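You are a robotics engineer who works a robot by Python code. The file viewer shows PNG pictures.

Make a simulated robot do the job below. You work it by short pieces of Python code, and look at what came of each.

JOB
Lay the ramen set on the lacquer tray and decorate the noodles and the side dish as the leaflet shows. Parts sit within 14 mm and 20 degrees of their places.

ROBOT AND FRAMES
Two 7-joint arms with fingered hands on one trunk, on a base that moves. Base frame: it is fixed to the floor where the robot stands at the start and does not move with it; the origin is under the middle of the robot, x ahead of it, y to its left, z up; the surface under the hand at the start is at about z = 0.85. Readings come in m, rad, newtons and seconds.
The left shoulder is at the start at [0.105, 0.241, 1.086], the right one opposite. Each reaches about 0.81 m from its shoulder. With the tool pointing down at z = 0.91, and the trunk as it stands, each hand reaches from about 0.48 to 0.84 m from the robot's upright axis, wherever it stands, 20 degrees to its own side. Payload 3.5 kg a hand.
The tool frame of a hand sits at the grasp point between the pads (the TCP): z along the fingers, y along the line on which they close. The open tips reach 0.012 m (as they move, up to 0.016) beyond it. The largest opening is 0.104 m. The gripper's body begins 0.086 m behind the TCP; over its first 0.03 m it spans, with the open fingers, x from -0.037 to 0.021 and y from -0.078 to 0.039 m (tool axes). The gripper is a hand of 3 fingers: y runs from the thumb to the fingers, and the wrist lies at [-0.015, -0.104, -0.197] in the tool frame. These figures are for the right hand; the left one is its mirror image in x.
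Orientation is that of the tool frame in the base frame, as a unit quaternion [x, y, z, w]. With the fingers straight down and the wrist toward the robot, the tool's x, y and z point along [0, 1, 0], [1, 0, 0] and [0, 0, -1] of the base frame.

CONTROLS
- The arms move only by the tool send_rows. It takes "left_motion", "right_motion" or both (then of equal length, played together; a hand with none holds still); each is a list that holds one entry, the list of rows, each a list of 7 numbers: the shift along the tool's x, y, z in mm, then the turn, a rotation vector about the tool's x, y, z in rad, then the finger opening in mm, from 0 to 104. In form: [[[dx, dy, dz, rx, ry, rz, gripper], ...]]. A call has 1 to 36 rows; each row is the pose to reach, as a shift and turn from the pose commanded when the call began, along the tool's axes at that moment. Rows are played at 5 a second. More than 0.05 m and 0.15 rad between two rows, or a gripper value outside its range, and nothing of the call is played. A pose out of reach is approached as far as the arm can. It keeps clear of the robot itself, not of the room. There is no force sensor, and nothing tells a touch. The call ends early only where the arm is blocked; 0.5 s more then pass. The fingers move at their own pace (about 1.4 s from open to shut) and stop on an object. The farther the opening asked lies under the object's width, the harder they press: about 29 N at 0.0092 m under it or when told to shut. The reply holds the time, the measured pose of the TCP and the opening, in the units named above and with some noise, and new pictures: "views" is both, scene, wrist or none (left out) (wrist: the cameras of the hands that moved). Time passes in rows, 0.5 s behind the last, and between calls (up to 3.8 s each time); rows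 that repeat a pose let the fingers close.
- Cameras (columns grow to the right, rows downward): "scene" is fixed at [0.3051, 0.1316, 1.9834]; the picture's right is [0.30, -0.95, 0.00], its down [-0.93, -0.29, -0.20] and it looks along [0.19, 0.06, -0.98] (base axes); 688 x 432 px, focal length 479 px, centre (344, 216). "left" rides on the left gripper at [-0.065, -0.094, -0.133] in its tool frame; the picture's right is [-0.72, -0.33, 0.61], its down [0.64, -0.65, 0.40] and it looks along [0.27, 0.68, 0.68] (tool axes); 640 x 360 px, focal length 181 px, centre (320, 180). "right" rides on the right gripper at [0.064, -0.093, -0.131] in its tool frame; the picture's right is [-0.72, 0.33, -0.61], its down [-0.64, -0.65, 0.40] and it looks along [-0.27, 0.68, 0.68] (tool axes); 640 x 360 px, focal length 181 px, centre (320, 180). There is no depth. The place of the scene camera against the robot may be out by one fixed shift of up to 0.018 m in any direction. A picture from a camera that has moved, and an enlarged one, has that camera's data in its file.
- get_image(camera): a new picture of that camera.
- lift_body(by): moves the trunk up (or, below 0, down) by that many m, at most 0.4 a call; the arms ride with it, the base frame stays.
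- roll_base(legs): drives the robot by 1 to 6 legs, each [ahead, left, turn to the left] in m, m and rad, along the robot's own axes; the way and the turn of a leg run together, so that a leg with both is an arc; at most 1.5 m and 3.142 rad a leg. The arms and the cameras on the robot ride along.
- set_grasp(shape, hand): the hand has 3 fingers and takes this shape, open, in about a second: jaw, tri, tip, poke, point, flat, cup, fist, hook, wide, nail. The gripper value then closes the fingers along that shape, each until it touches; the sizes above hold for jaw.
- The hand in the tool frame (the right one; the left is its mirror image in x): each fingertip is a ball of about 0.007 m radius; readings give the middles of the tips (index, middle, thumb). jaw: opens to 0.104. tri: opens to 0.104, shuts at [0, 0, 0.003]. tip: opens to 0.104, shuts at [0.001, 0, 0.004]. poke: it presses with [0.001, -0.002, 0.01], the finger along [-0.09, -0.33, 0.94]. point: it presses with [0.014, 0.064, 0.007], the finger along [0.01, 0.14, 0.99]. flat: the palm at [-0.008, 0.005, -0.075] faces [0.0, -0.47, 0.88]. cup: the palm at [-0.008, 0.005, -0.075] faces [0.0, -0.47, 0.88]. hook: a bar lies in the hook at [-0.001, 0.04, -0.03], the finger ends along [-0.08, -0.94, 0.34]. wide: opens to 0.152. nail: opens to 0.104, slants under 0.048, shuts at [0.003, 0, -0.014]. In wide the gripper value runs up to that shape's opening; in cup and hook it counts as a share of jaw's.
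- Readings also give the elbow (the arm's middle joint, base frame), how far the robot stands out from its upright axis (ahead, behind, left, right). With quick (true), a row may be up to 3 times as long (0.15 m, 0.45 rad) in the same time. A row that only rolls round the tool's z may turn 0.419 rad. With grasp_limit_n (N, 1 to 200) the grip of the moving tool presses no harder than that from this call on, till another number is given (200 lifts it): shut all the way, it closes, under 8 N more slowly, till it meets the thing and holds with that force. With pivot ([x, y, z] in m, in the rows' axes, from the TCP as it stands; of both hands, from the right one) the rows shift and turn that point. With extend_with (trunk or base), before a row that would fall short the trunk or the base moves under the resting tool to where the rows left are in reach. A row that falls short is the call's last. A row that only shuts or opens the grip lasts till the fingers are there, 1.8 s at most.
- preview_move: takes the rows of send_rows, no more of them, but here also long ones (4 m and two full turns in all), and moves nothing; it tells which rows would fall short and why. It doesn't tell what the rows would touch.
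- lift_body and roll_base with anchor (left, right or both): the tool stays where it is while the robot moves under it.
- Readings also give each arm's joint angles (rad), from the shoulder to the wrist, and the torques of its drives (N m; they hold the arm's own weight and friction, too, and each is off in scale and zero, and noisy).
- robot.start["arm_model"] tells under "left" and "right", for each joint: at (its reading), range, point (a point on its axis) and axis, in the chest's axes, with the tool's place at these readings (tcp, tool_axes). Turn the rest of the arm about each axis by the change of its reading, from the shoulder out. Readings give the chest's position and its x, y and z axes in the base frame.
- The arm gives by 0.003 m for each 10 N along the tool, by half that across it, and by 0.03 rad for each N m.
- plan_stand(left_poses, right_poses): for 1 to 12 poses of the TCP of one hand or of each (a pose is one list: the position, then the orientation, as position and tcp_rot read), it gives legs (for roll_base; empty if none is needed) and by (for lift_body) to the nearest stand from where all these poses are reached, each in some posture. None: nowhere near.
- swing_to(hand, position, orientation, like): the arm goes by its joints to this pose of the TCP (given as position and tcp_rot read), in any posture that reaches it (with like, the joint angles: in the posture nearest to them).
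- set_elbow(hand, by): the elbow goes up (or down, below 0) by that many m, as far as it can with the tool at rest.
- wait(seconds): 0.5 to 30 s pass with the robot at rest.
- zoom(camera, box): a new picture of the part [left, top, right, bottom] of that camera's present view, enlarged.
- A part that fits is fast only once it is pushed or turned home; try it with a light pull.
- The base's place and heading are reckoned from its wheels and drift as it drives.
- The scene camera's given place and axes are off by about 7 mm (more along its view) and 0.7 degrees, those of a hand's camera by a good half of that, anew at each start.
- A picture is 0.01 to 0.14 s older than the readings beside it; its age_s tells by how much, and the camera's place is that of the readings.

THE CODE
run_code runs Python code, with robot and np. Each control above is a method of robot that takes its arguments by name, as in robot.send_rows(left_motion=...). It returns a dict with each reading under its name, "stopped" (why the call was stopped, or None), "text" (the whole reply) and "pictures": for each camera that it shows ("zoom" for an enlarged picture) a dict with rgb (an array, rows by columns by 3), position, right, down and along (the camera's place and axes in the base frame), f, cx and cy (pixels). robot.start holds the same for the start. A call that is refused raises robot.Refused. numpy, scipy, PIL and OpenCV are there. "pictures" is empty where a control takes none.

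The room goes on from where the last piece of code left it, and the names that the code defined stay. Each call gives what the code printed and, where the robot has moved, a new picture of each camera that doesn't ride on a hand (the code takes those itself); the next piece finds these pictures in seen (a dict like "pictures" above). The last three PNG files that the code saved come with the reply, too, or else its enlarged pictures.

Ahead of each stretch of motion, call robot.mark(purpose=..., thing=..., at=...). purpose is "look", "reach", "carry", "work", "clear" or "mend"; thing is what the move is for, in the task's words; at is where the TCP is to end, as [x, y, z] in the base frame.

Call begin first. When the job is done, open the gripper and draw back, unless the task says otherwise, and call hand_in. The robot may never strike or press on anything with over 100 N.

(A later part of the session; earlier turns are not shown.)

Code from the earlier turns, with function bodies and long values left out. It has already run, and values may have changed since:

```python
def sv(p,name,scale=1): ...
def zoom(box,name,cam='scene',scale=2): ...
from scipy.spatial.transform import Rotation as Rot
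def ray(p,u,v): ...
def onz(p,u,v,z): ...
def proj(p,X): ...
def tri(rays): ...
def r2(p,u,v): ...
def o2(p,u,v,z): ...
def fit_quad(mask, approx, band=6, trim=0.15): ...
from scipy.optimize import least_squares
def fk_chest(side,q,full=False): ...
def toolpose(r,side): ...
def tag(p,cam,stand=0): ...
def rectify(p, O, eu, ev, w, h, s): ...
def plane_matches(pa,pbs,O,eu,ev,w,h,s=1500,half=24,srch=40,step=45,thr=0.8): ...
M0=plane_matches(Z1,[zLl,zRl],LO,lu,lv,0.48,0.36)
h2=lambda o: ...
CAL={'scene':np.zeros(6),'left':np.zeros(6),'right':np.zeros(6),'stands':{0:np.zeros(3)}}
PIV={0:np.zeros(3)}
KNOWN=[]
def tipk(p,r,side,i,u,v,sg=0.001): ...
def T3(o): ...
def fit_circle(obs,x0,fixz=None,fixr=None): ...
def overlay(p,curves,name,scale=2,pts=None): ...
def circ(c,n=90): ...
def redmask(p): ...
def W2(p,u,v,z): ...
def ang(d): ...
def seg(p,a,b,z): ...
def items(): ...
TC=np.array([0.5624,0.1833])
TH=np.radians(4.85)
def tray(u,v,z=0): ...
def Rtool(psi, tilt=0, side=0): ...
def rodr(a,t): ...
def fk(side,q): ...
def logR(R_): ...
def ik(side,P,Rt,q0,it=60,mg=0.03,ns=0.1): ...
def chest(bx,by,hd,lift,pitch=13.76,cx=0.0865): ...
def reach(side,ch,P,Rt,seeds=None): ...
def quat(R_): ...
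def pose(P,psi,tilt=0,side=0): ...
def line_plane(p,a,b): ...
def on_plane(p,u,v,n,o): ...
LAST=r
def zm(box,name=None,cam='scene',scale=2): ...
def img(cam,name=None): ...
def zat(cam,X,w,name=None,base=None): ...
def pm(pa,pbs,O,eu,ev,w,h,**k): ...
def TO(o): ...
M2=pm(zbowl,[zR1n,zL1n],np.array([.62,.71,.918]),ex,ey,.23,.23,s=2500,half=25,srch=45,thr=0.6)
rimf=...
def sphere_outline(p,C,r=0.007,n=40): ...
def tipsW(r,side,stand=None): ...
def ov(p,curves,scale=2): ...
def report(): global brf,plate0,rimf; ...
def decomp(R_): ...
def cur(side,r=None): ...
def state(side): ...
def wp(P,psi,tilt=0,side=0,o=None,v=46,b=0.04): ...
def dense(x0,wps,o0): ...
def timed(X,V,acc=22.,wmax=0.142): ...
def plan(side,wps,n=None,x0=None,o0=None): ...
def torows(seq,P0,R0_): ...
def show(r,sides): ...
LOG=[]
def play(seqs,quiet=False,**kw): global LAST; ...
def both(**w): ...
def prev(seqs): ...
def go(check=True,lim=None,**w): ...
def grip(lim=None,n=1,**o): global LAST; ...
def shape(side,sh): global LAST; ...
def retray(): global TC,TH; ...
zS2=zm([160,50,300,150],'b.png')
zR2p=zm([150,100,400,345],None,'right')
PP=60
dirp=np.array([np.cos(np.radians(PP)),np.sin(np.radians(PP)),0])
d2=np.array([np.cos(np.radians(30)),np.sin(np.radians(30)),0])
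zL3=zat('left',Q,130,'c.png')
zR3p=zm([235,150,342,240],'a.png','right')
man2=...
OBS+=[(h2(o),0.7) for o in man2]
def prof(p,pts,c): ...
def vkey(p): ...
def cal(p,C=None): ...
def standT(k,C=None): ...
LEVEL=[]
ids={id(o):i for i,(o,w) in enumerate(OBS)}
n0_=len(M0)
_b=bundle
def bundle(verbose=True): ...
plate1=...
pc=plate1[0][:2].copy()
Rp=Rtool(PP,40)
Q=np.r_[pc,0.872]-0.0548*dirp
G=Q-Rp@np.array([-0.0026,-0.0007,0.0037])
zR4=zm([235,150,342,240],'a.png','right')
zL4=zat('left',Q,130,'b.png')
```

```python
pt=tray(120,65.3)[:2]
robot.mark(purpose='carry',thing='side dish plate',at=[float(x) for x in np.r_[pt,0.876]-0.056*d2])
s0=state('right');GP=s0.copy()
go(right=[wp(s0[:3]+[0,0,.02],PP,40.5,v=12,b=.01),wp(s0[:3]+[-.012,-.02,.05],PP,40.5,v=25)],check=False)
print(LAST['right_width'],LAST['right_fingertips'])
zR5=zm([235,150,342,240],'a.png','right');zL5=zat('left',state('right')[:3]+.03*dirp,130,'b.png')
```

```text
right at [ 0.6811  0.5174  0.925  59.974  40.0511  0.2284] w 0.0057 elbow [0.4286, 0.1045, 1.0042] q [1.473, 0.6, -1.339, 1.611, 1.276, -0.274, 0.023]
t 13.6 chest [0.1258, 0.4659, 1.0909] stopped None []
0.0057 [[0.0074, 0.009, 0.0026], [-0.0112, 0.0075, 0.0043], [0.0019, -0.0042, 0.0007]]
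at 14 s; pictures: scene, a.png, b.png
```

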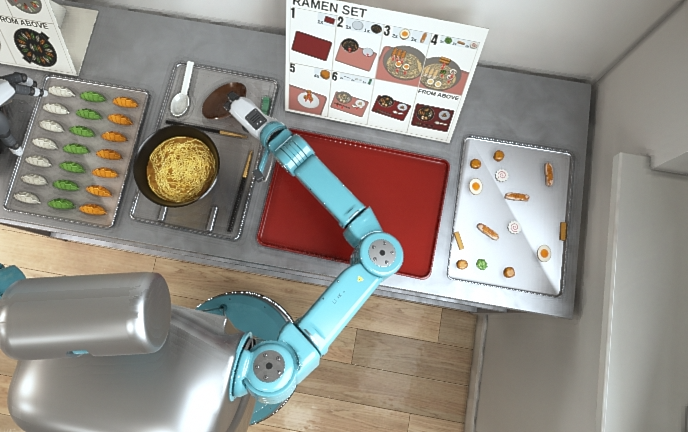

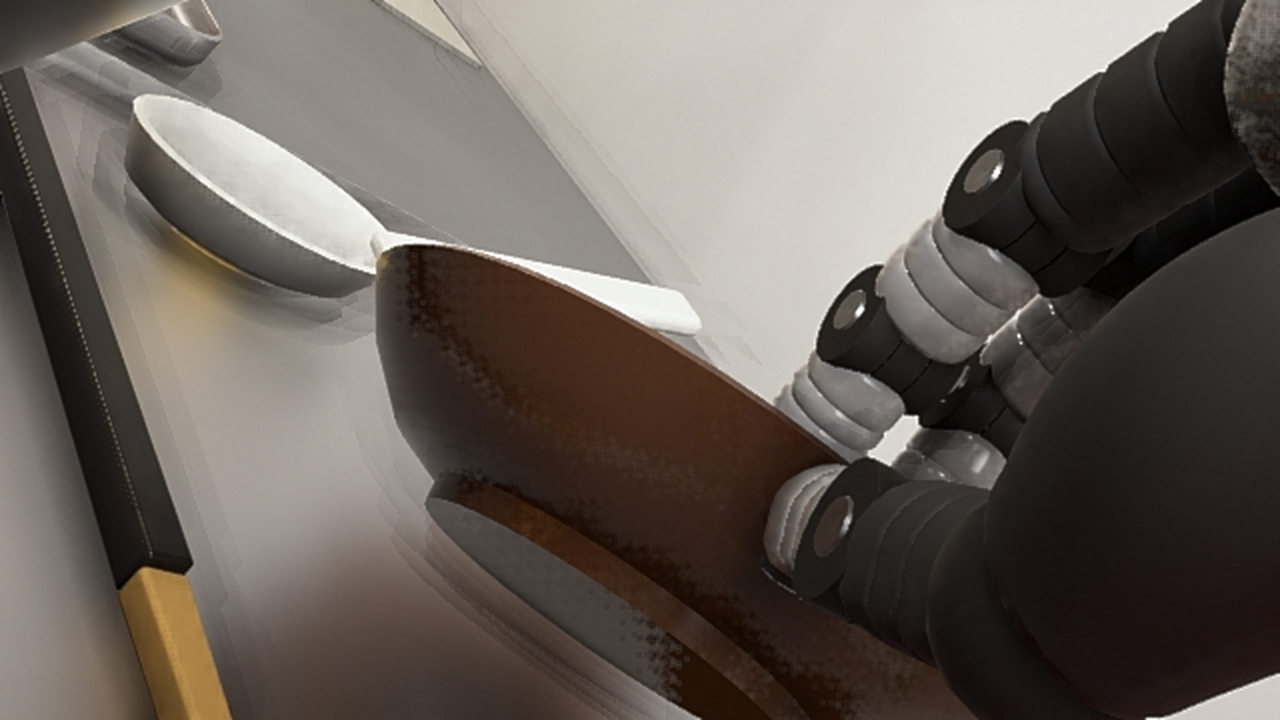

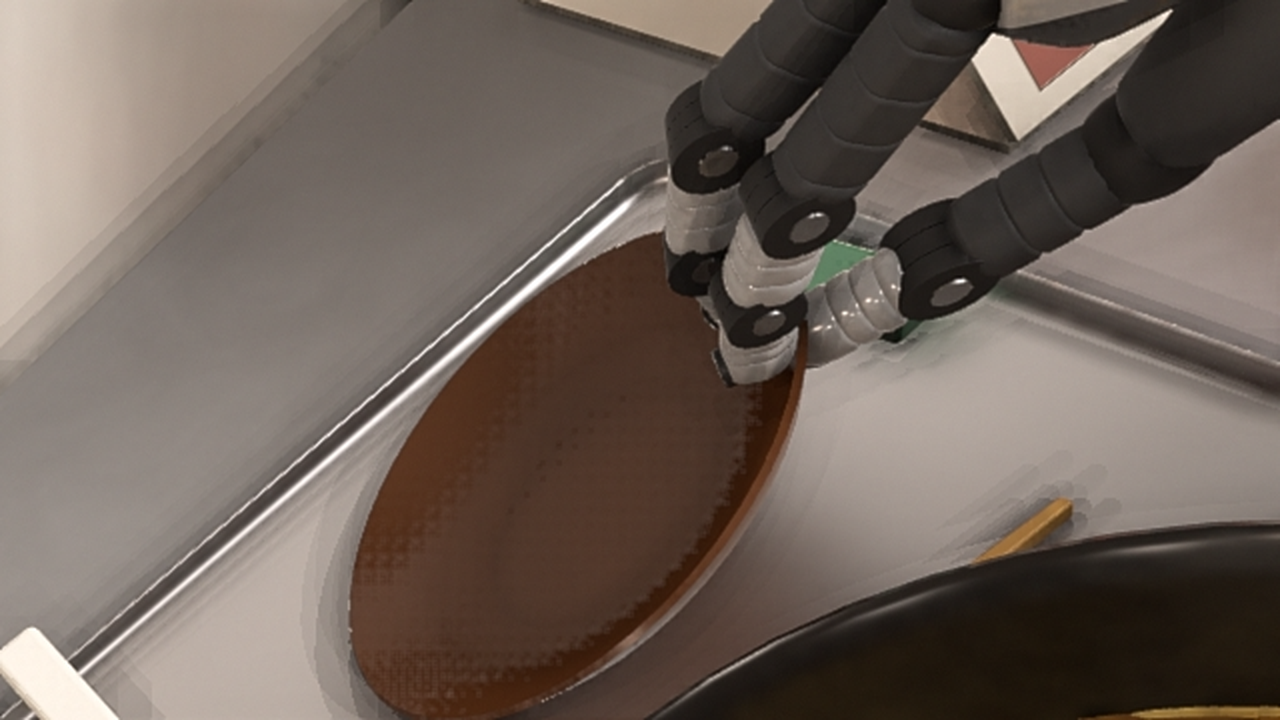

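```python
zS5=zm([165,60,280,132],'c.png')
def circ3(x,R_,n=360):
    Rm=Rot.from_rotvec([x[3],x[4],0]).as_matrix();a=np.linspace(0,2*np.pi,n,endpoint=False)
    return x[:3]+(np.c_[np.cos(a),np.sin(a),0*a]*R_)@Rm.T,Rm[:,2]
def fit_circ3(obs,x0,R_):
    qs=[(cal(p),np.array(pts)/2) for p,pts in obs]
    def res(x):
        C,_=circ3(x,R_,1440);out=[]
        for q,pts in qs:
            uv=proj(q,C);dep=np.mean((C-q['position'])@q['along'])
            out+=list(np.sqrt(((uv[None]-pts[:,None])**2).sum(2).min(1))*dep/q['f']*1000)
        return out
    r=least_squares(res,x0,x_scale=[.01,.01,.01,.1,.1],diff_step=1e-3);return r.x,r.fun.round(1)
x,e=fit_circ3([(zL5,[(660,233),(500,320),(400,450),(350,610),(390,708),(560,695),(700,575),(790,430)]),(zR5,[(377,275),(430,245),(540,280),(680,342),(820,440)])],np.r_[.705,.56,.895,-.5,.3],0.062)
C,nn=circ3(x,.062);print(x,e,'normal',nn,'tilt',np.degrees(np.arccos(nn[2])),'lowest',C[np.argmin(C[:,2])],'top',C[np.argmax(C[:,2])])
overlay(zS5,[C[::6]],'c.png');PL=x
```

```text
[ 0.7054  0.5654  0.8977 -0.475   0.2775] [0.7 1.  0.2 0.1 0.3 0.3 0.6 0.5 0.  0.1 0.5 0.8 0.1] normal [0.2637 0.4514 0.8525] tilt 31.518308588619455 lowest [0.7318 0.6112 0.8653] top [0.679  0.5196 0.9301]
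at 14 s; pictures: c.png
```

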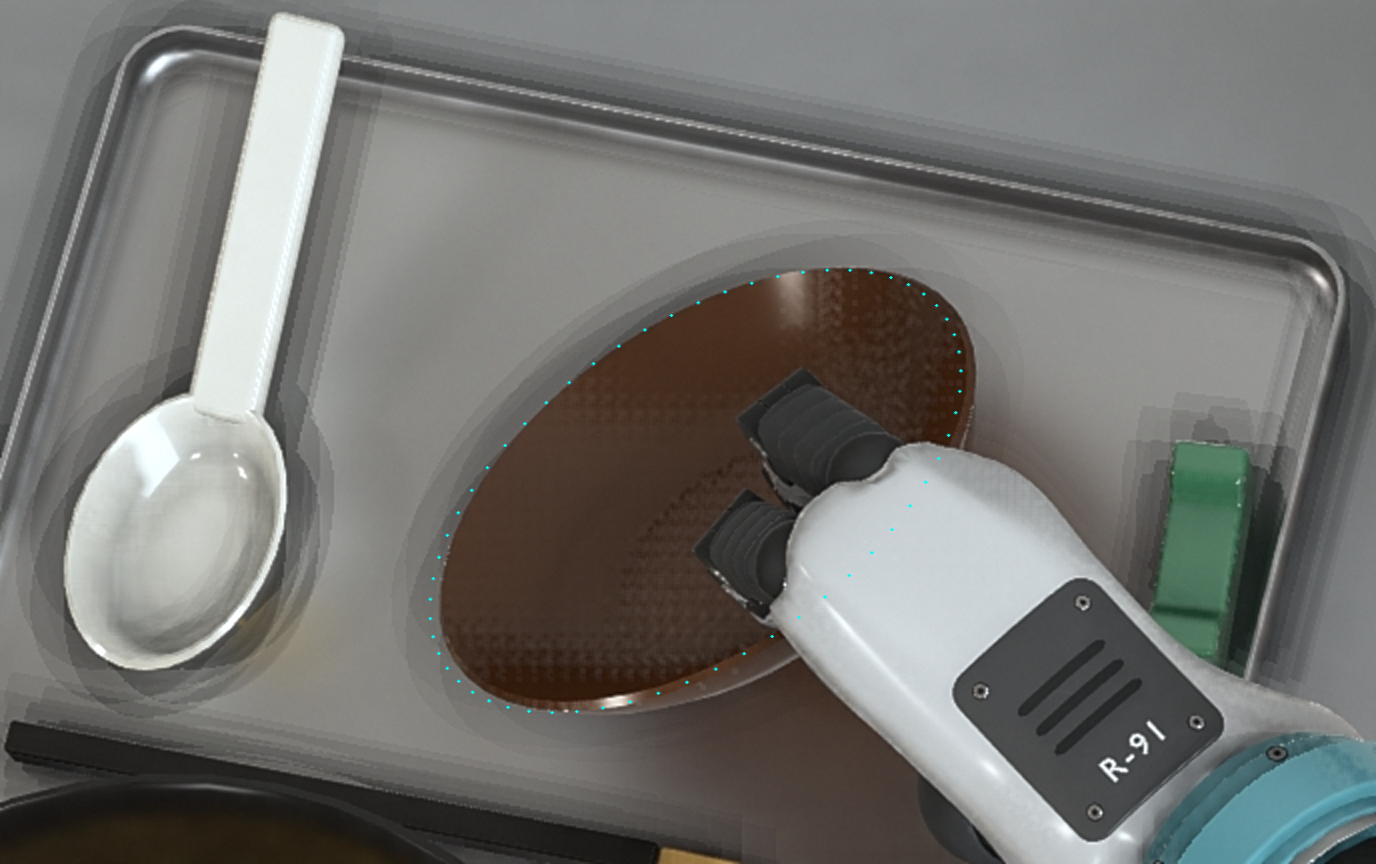

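```python
P,Rt=cur('right')
for nm,a,b in [('thumbIP',(833,525),(952,292)),('idxDIP',(850,308),(769,322)),('idxPIP',(986,171),(810,227))]:
    X,e=T3([(zR5,*a),(zL5,*b)]);print(nm,Rt.T@(X-P),np.round(e,4))
s0=state('right')
go(right=[wp(s0[:3]+[0.002,0.002,.03],PP,40,v=10)],check=False,lim=200)
print(LAST['right_width'],LAST['right_fingertips'])
zR6=zm([215,160,355,270],'a.png','right');zL6=zat('left',state('right')[:3]+.03*dirp-[0,0,.025],150,'b.png');zS6=zm([165,60,280,132],'c.png')
```

```text
thumbIP [ 0.0131 -0.0148 -0.0176] [0. 0.]
idxDIP [ 0.0193  0.0181 -0.0097] [0.0002 0.0002]
idxPIP [ 0.0212  0.0272 -0.0334] [0.0001 0.0001]
right at [ 0.6823  0.5203  0.9549 60.295  40.1066 -0.2422] w 0.0071 elbow [0.4308, 0.1041, 1.0148] q [1.518, 0.597, -1.307, 1.628, 1.276, -0.33, 0.058]
t 14.8 chest [0.1257, 0.4659, 1.0909] stopped None []
0.0071 [[0.0025, 0.0093, 0.0027], [-0.0094, 0.0072, 0.003], [0.0006, -0.002, 0.0001]]
at 15 s; pictures: scene, a.png, b.png, c.png
```

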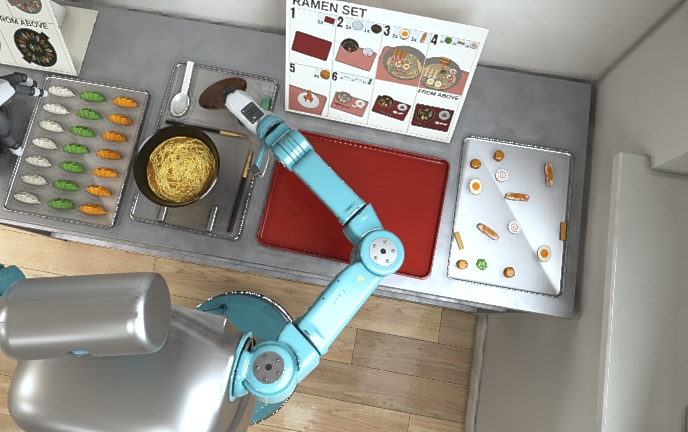

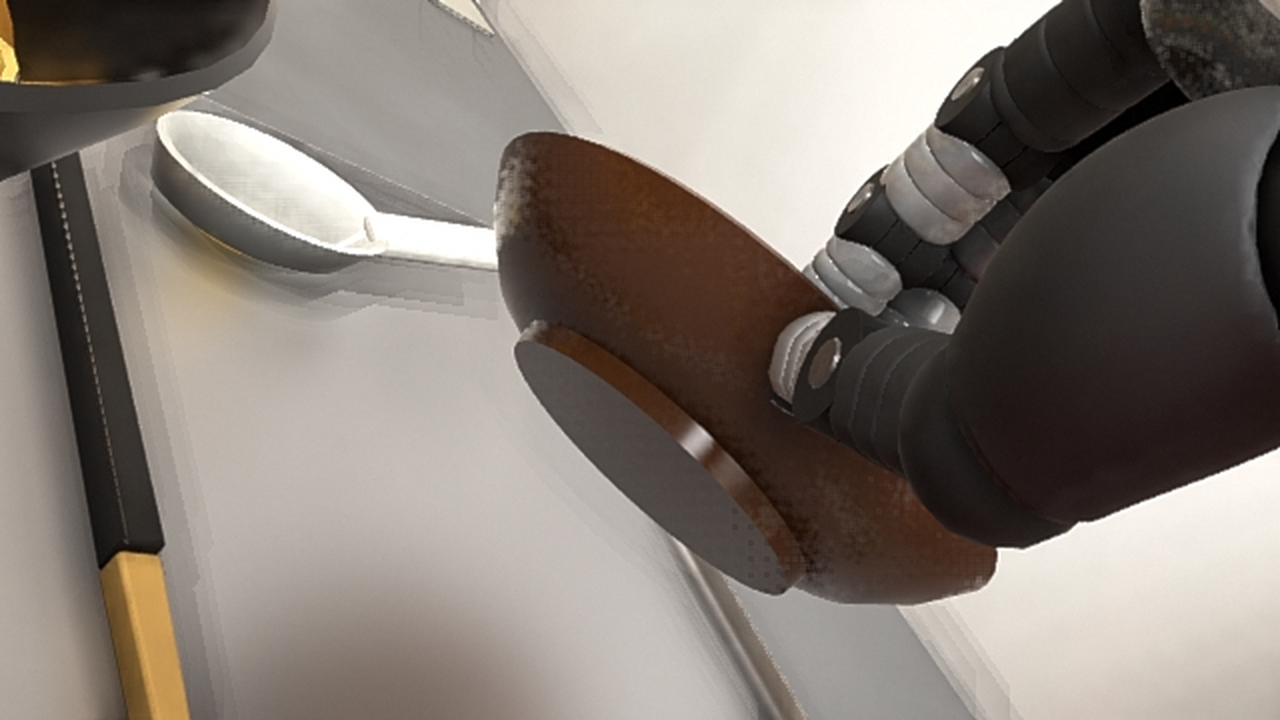

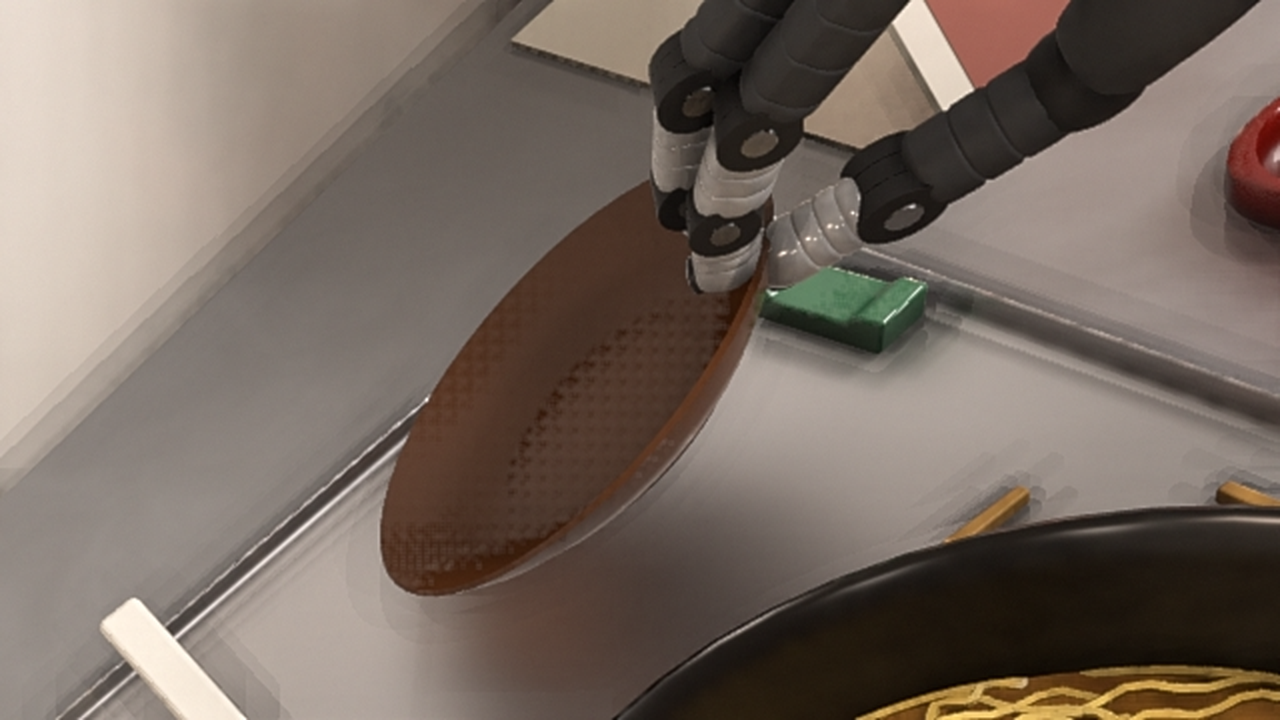

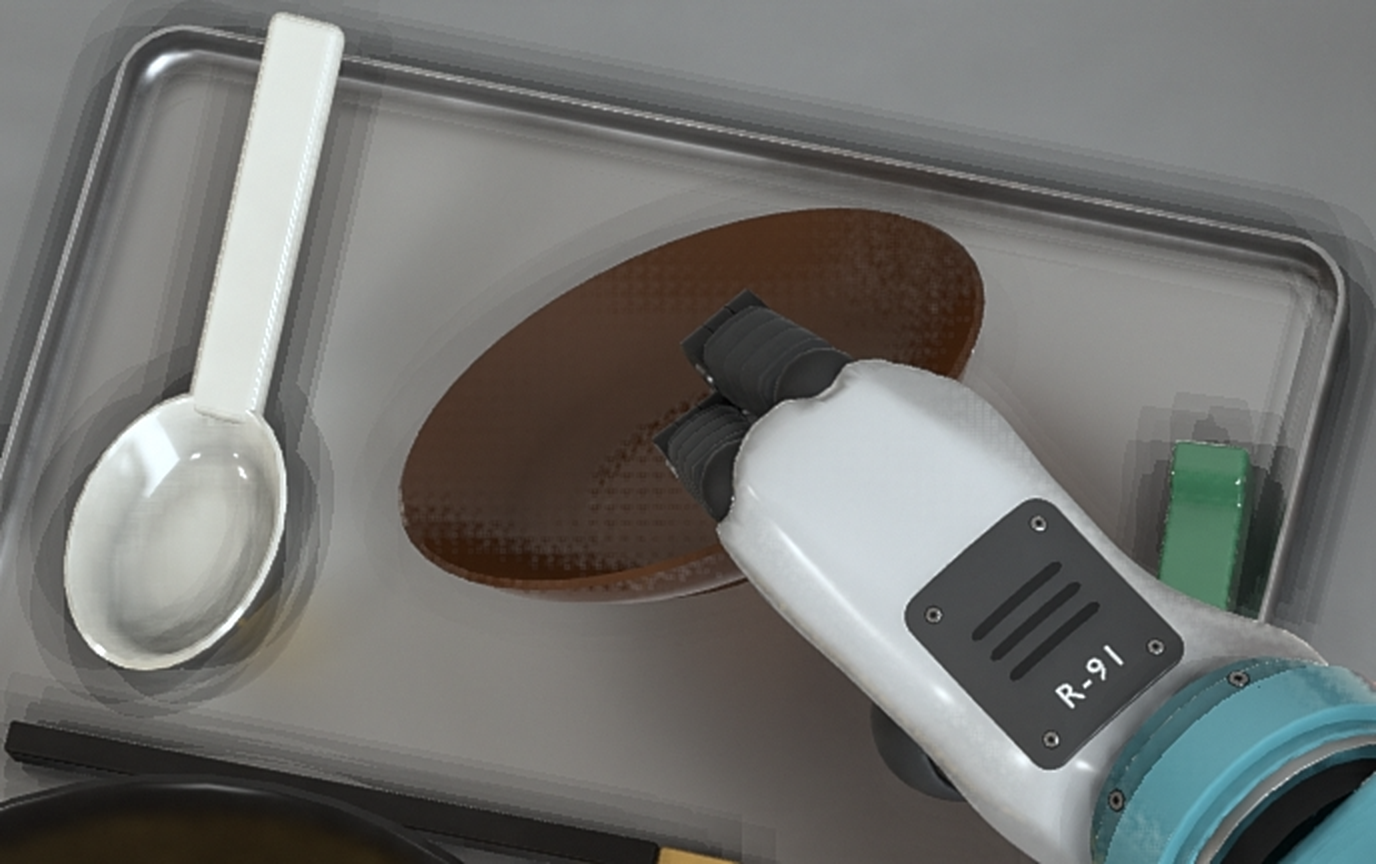

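```python
x,e=fit_circ3([(zL6,[(648,182),(520,280),(428,398),(381,530),(425,596),(600,500),(720,365)]),(zS6,[(399,495),(500,340),(845,208),(985,300),(530,590),(650,251)]),(zR6,[(545,131),(680,183),(800,272),(997,565)])],PL+[0,0,.025,-.1,.1],0.062)
C,nn=circ3(x,.062);print(x,e,'normal',nn,ang(nn),'tilt',np.degrees(np.arccos(nn[2])),'lowest',C[np.argmin(C[:,2])],'top',C[np.argmax(C[:,2])])
PL=x;P,Rt=cur('right');print('centre in tool',Rt.T@(x[:3]-P),'normal in tool',Rt.T@nn)
tips=tipsW(LAST,'right');
for t in tips:
    d=t-x[:3];h=d@nn;print('tip r %.4f h %.4f'%(np.linalg.norm(d-h*nn),h))
overlay(zS6,[C[::6]],'c.png')
```

```text
[ 0.7125  0.5616  0.9273 -0.3958  0.4286] [0.3 0.7 0.9 0.1 0.8 0.5 0.7 1.2 0.6 0.8 1.2 0.1 0.1 1.3 0.6 0.6 1. ] normal [0.4047 0.3737 0.8346] 42.72304432421579 tilt 33.42352548458503 lowest [0.7503 0.597  0.8932] top [0.6746 0.5263 0.9615]
centre in tool [-0.0055  0.0212  0.0539] normal in tool [-0.1676  0.9393 -0.2994]
tip r 0.0531 h 0.0028
tip r 0.0528 h 0.0028
tip r 0.0585 h -0.0067
at 15 s; pictures: c.png
```

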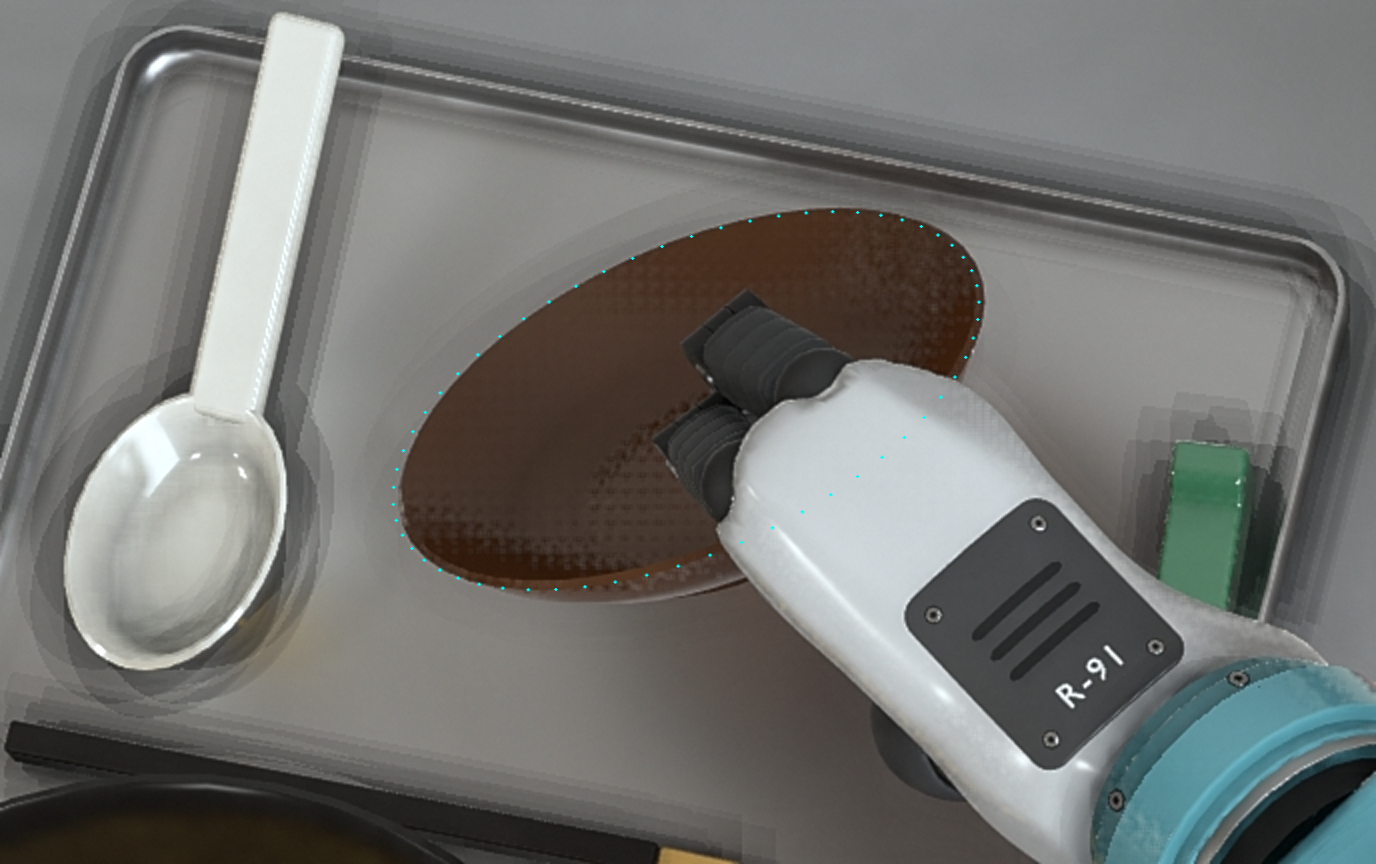

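```python
P,Rt=cur('right');PLc=Rt.T@(PL[:3]-P);PLn=Rt.T@nn
def plate_set(psi,PLc,PLn,tilt=40,zf_=0.8545):
    R_=Rtool(psi,tilt);c=R_@PLc;n=R_@PLn;a=np.arccos(n[2]);dh=np.r_[n[:2],0]/np.linalg.norm(n[:2]);ax=np.cross([0,0,1],dh)
    Rl=rodr(ax,a);loc=Rl.T@(-c)  # TCP in the level plate's frame
    piv=0.036*dh+[0,0,-0.0235];cen=np.r_[pt,zf_+0.0235]
    return [cen+piv+rodr(ax,t)@(loc-piv) for t in np.linspace(a,0,5)]
arc=plate_set(35,PLc,PLn);print(np.array(arc))
s0=state('right')
_t=timed
def timed(X,V): return _t(X,V,acc=ACC)
ACC=8.
go(right=[wp([.64,.42,.957],56,40,v=30,b=.06),wp([arc[0][0],arc[0][1]+.05,.955],37,40,v=32,b=.04),wp(arc[0]+[0,0,.012],35,40,v=15)])
print(LAST['right_width'],LAST['right_fingertips'])
zR7=zm([215,160,355,270],'a.png','right');zS7=zm([360,140,475,212],'c.png');zL7=zat('left',np.r_[pt,.9],130,'b.png')
```

```text
[[0.6119 0.0539 0.9217]
 [0.6033 0.0512 0.9111]
 [0.5961 0.0489 0.8994]
 [0.5907 0.0472 0.8867]
 [0.5872 0.0461 0.8733]]
20 rows: every row is in reach
right fingertips at the last pose, as now bent (base frame): [[0.615, 0.061, 0.938], [0.621, 0.049, 0.937], [0.607, 0.053, 0.933]]
right at [ 0.6108  0.0548  0.9349 34.894  39.736   0.1886] w 0.0067 elbow [0.1716, -0.0726, 1.0672] q [2.131, 1.726, -2.056, 1.719, 2.878, -0.513, -1.484]
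t 19.7 chest [0.1258, 0.4658, 1.0909] stopped None []
0.0067 [[0.0058, 0.0087, 0.0039], [-0.0113, 0.0092, 0.0039], [0.0006, -0.002, 0.0001]]
at 20 s; pictures: scene, a.png, c.png, b.png
```

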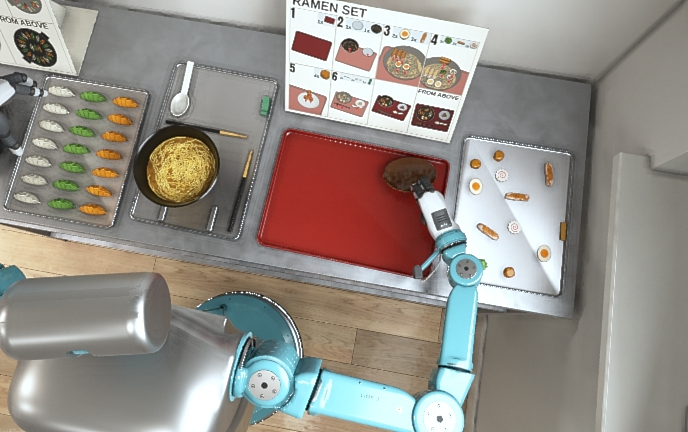

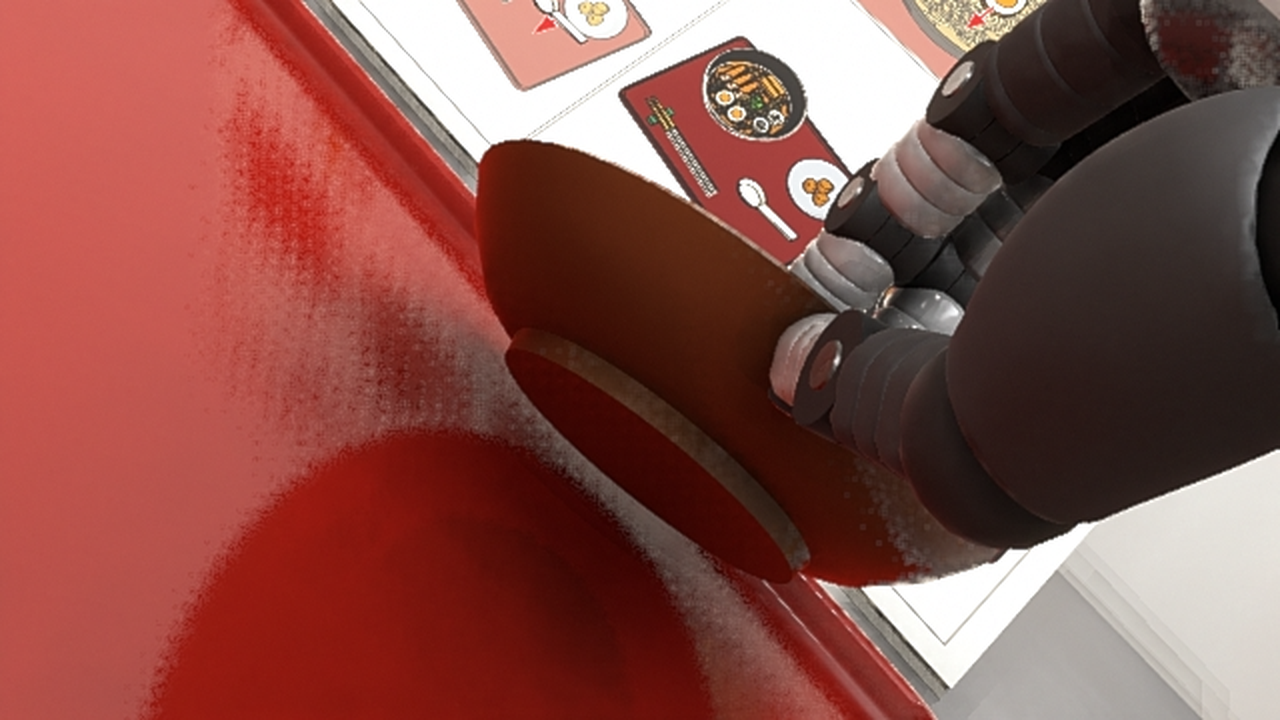

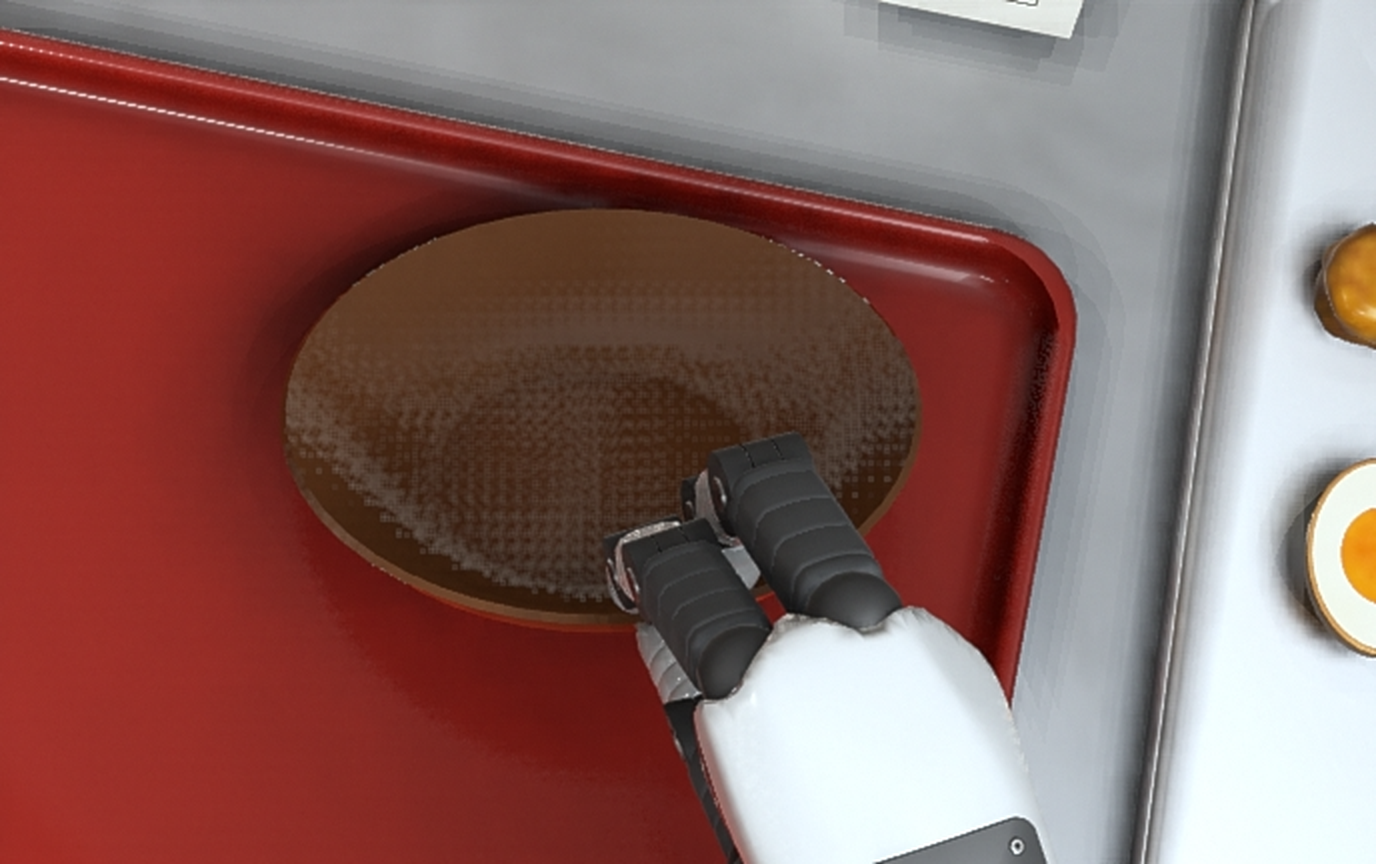

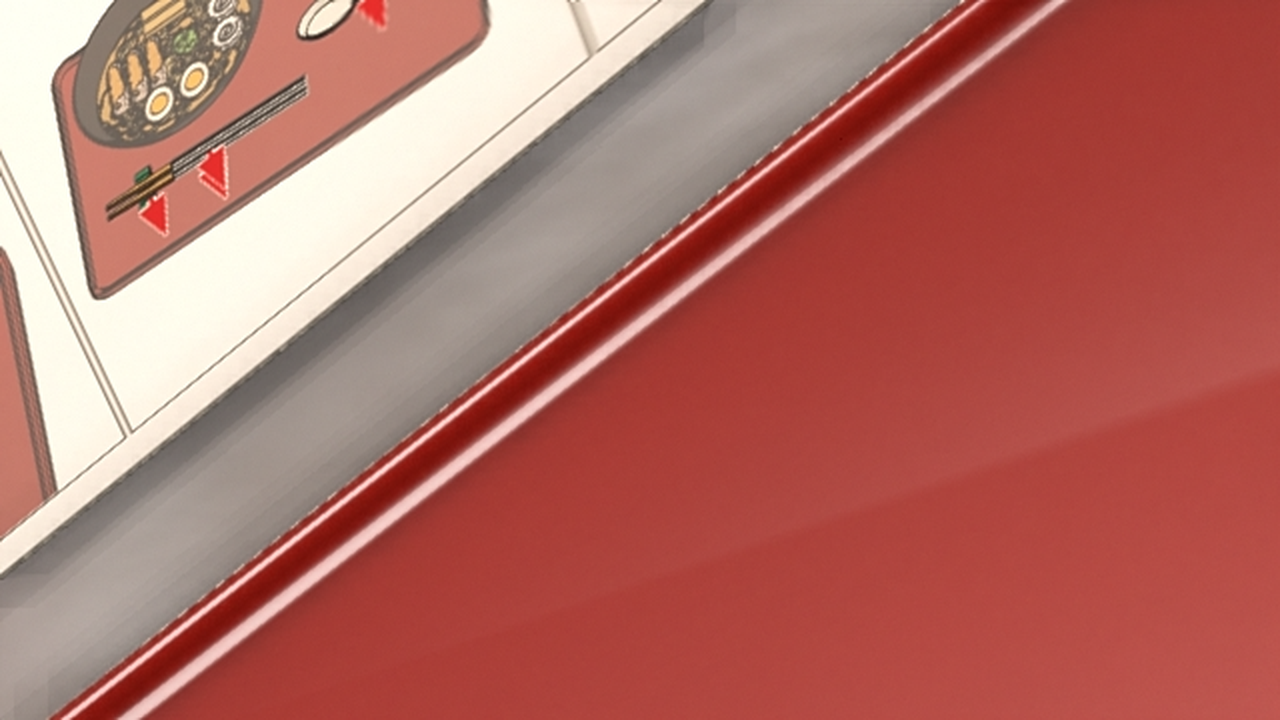

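```python
x,e=fit_circ3([(zS7,[(284,410),(610,208),(922,410),(400,578),(560,622),(400,256),(830,272)]),(zR7,[(515,139),(680,198),(790,265),(1003,552)])],np.r_[state('right')[:3]+Rtool(35,40)@PLc,-.18,.55],0.062)
C,nn=circ3(x,.062);print(x,e,ang(nn),np.degrees(np.arccos(nn[2])),C[np.argmin(C[:,2])])
P,Rt=cur('right');PLc=Rt.T@(x[:3]-P);PLn=Rt.T@nn;print(PLc,PLn)
arc=plate_set(35,PLc,PLn);print(np.array(arc))
arc[-1][2]=max(arc[-1][2],0.876)
ACC=12.
go(right=[wp(a,35,40,v=9,b=.004) for a in arc])
print(LAST['right_width'],LAST['right_fingertips'])
zR8=zm([215,140,355,250],'a.png','right');zS8=zm([360,140,475,212],'c.png')
```

```text
[ 0.6545  0.0793  0.9077 -0.2348  0.5317] [0.3 0.4 0.2 0.3 0.3 0.2 0.2 0.4 0.8 0.6 0.2] 23.82510936341521 33.30252029951042 [0.7018 0.1004 0.8737]
[-0.0051  0.021   0.0528] [-0.1044  0.9486 -0.2986]
[[0.6118 0.0559 0.9207]
 [0.6037 0.0523 0.9104]
 [0.5971 0.0494 0.8989]
 [0.5921 0.0471 0.8864]
 [0.5887 0.0457 0.8733]]
9 rows: every row is in reach
right fingertips at the last pose, as now bent (base frame): [[0.592, 0.053, 0.879], [0.6, 0.04, 0.879], [0.585, 0.043, 0.874]]
right at [ 0.5911  0.0454  0.8786 35.1931 40.522  -0.3448] w 0.0064 elbow [0.1567, -0.071, 1.0257] q [2.522, 1.834, -2.512, 1.686, 2.882, -0.557, -1.646]
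t 21.8 chest [0.1253, 0.4661, 1.0911] stopped None []
0.0064 [[0.0058, 0.0071, 0.0015], [-0.0115, 0.0058, 0.0012], [-0.0001, -0.0053, 0.0015]]
at 22 s; pictures: scene, a.png, c.png
```

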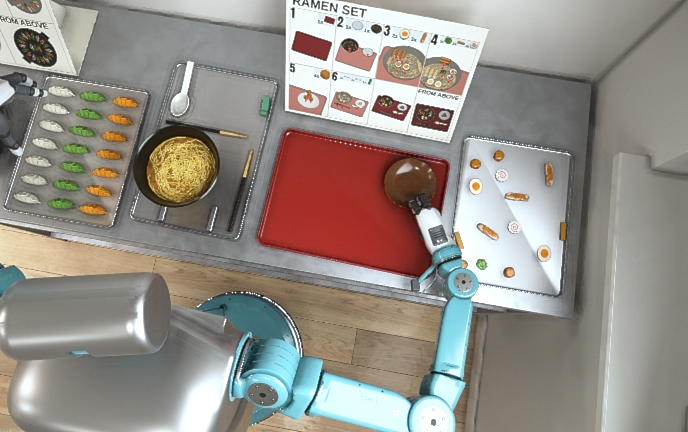

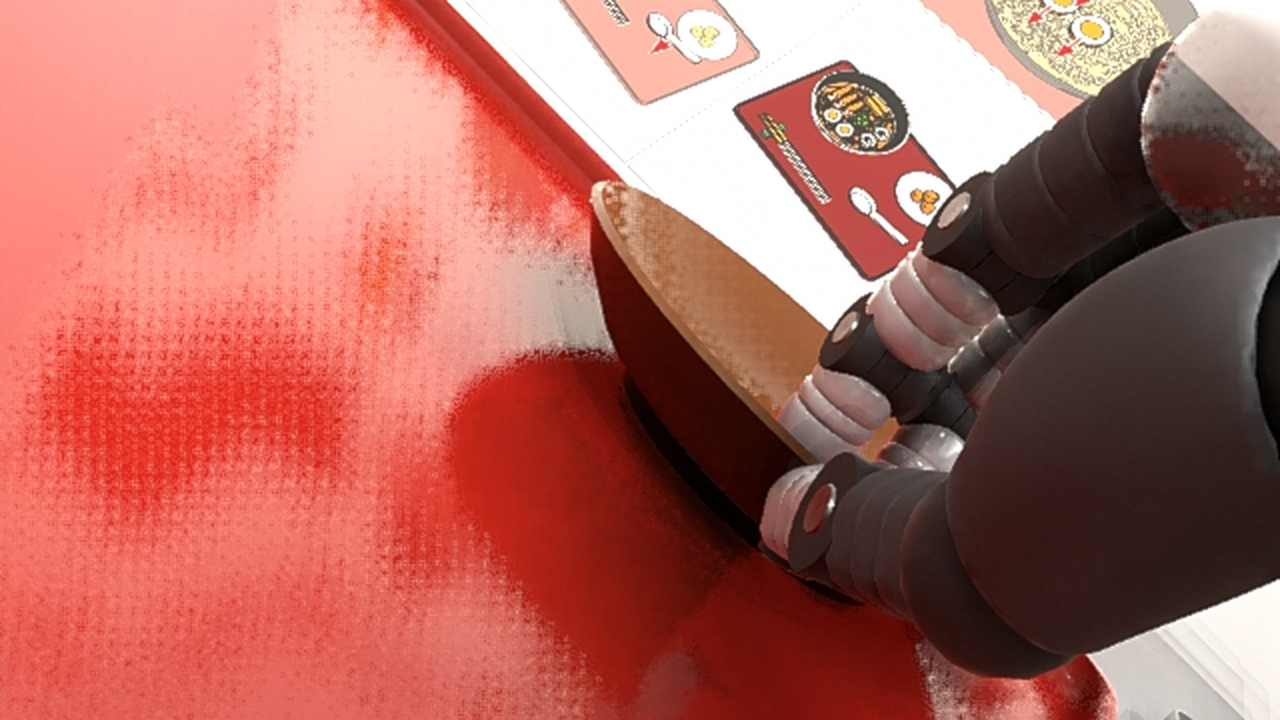

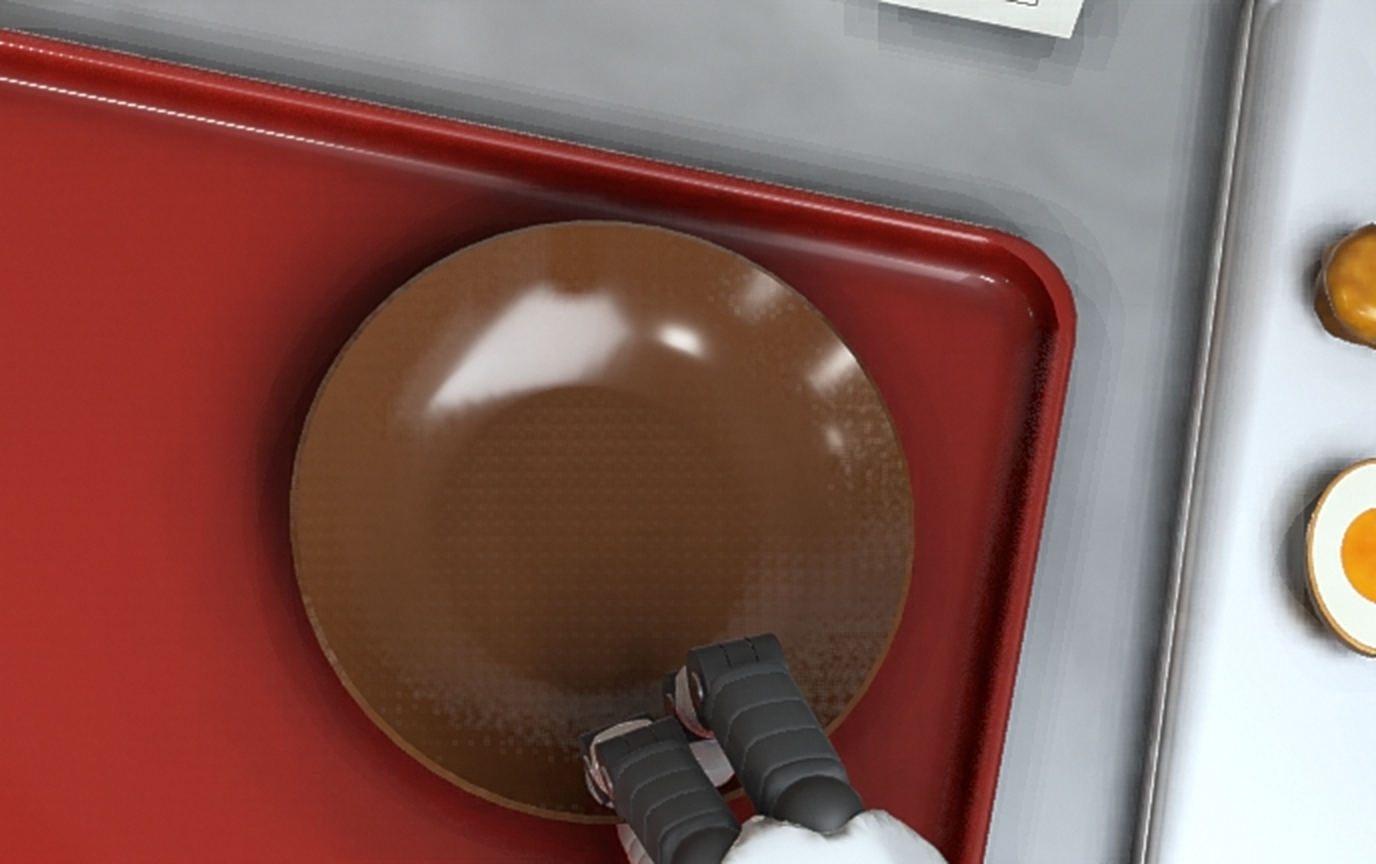

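```python
def totray(X):
    d=(np.array(X)[:2]-TC)*1000;return np.array([d[0]*np.sin(TH)-d[1]*np.cos(TH),d[0]*np.cos(TH)+d[1]*np.sin(TH)])
x,e=fit_circ3([(zS8,[(290,515),(600,219),(914,520),(590,824),(385,305),(820,305),(385,738)]),(zR8,[(607,181),(700,228),(820,322),(700,362),(795,450)])],np.r_[pt,.878,0.01,0.01],0.0618)
C,nn=circ3(x,.062);print(x,e,np.degrees(np.arccos(nn[2])),totray(x))
bc=rimf[0][:2].copy();uu=np.array([np.sin(TH),-np.cos(TH),0]);vv=np.array([np.cos(TH),np.sin(TH),0]);PB={'right':np.degrees(TH)+90,'left':np.degrees(TH)-90}
def bowlG(side,c,z=0.925):
    sg=1 if side=='right' else -1;R_=Rtool(PB[side],23)
    return np.r_[c[:2],z]+sg*0.0892*uu-R_@np.array([-0.0024*sg,-0.0005,0.0035]),R_
GR,RR=bowlG('right',bc);GL,RL=bowlG('left',bc);print(GR,GL)
s0=state('right');zt=Rtool(35,40)[:,2]
robot.mark(purpose='clear',thing='side dish plate',at=[float(a) for a in s0[:3]-0.03*zt])
grip(right=17)
ACC=20.
go(right=[wp(s0[:3]-0.016*zt+[0,0,.001],35,40,v=12,b=.008),wp(s0[:3]-0.03*zt+[0,0,.02],36,38,v=30)],check=False)
robot.mark(purpose='reach',thing='ramen bowl',at=[float(a) for a in GR])
sq=both(right=[wp([.54,.25,.985],70,25,o=36,b=.1),wp(GR-0.05*RR[:,2],PB['right'],23,b=.012),wp(GR-0.033*RR[:,2],PB['right'],23,v=15)],left=[wp(GL-0.07*RL[:,2],PB['left'],23,o=36,b=.03),wp(GL-0.033*RL[:,2],PB['left'],23,v=15)])
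prev(sq)
zS9=zm([360,140,475,212],'c.png')
```

```text
[ 0.6417  0.0719  0.8798 -0.0168 -0.0209] [0.3 0.5 0.3 0.4 0.3 1.  0.7 0.2 0.1 0.4 0.3 0.3] 1.5333852028453072 [121.247   68.3371]
[0.5148 0.506  0.9284] [0.4998 0.6856 0.9284]
right w 0.0168 tips  [[0.5993, 0.0584, 0.8812], [0.6085, 0.0442, 0.882], [0.5833, 0.0398, 0.8634]] at [ 0.5917  0.0458  0.8749 35.0181 40.2246 -0.0116]
right at [ 0.5726  0.0335  0.9227 36.1709 38.0371 -0.174 ] w 0.0183 elbow [0.1374, -0.0672, 1.0415] q [2.295, 1.868, -2.145, 1.74, 2.662, -0.642, -1.36]
t 24.6 chest [0.1257, 0.4659, 1.0909] stopped None []
15 rows: every row is in reach
left fingertips at the last pose, as now bent (base frame): [[0.495, 0.642, 0.978], [0.513, 0.642, 0.977], [0.493, 0.751, 0.933]]
right fingertips at the last pose, as now bent (base frame): [[0.509, 0.507, 0.96], [0.526, 0.508, 0.961], [0.517, 0.478, 0.949]]
at 25 s; pictures: scene, c.png
```

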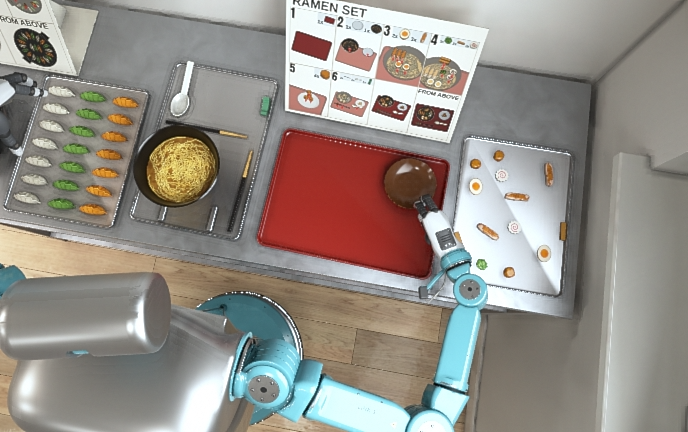

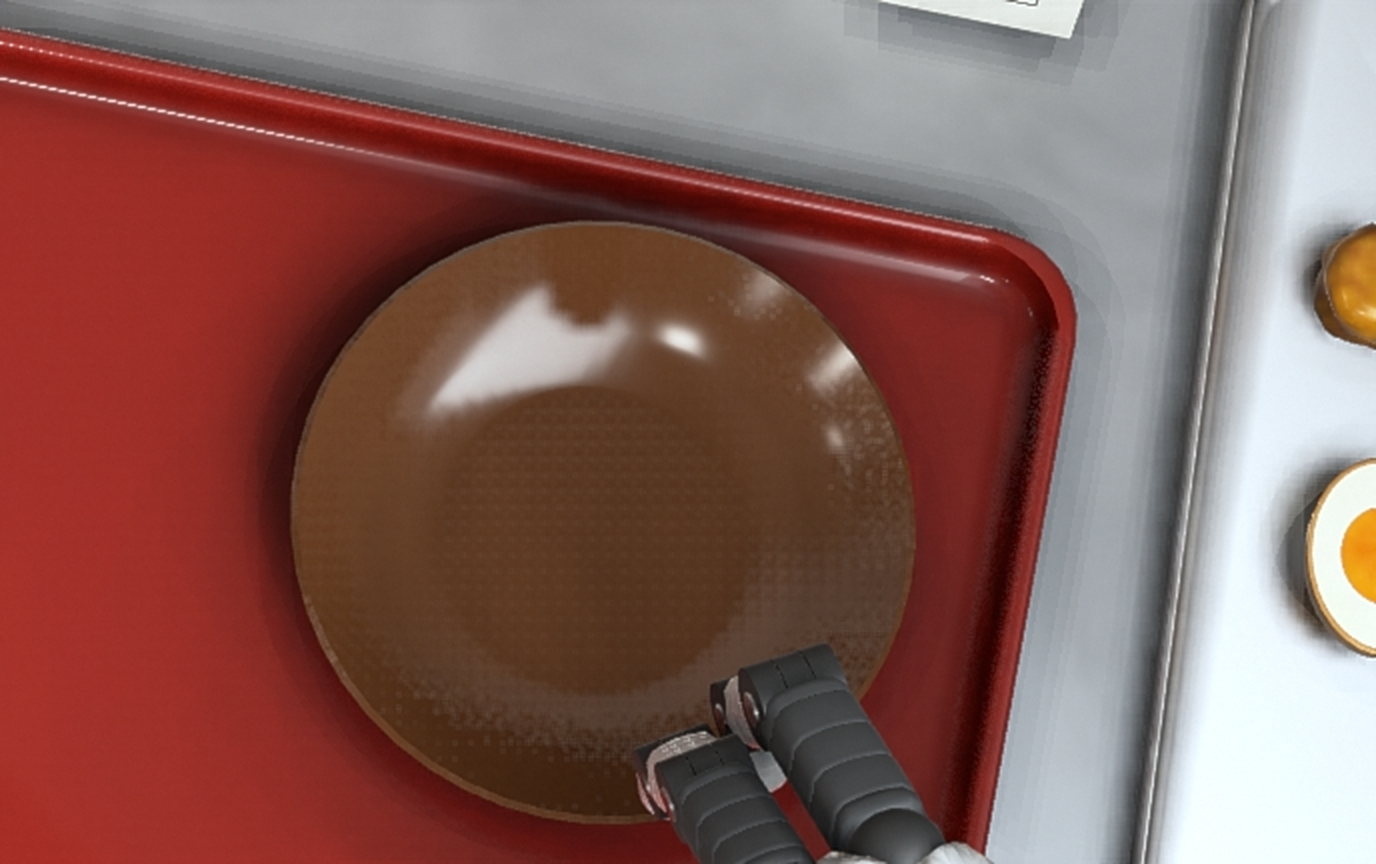

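```python
play(sq)
RB=img('right','a.png');LB=img('left','b.png')
overlay(RB,[circ(rimf[0],200)],'a.png');overlay(LB,[circ(rimf[0],200)],'b.png')
zSB=zm([120,115,235,215]);overlay(zSB,[circ(rimf[0],200)],'c.png')
```

```text
right at [ 0.5173  0.4953  0.9587 94.1026 23.0995  0.2257] w 0.0371 elbow [0.4203, 0.0723, 1.1304] q [2.014, 0.712, -1.784, 1.868, 2.435, -0.574, -0.88]
left at [  0.4984   0.6987   0.9571 -84.9718  22.8552  -0.3038] w 0.0347 elbow [0.2496, 0.9783, 1.027] q [1.319, 1.107, -0.885, 1.796, 2.271, -1.237, -1.002]
t 28.3 chest [0.1258, 0.4659, 1.0906] stopped None []
at 28 s; pictures: scene, a.png, b.png, c.png
```

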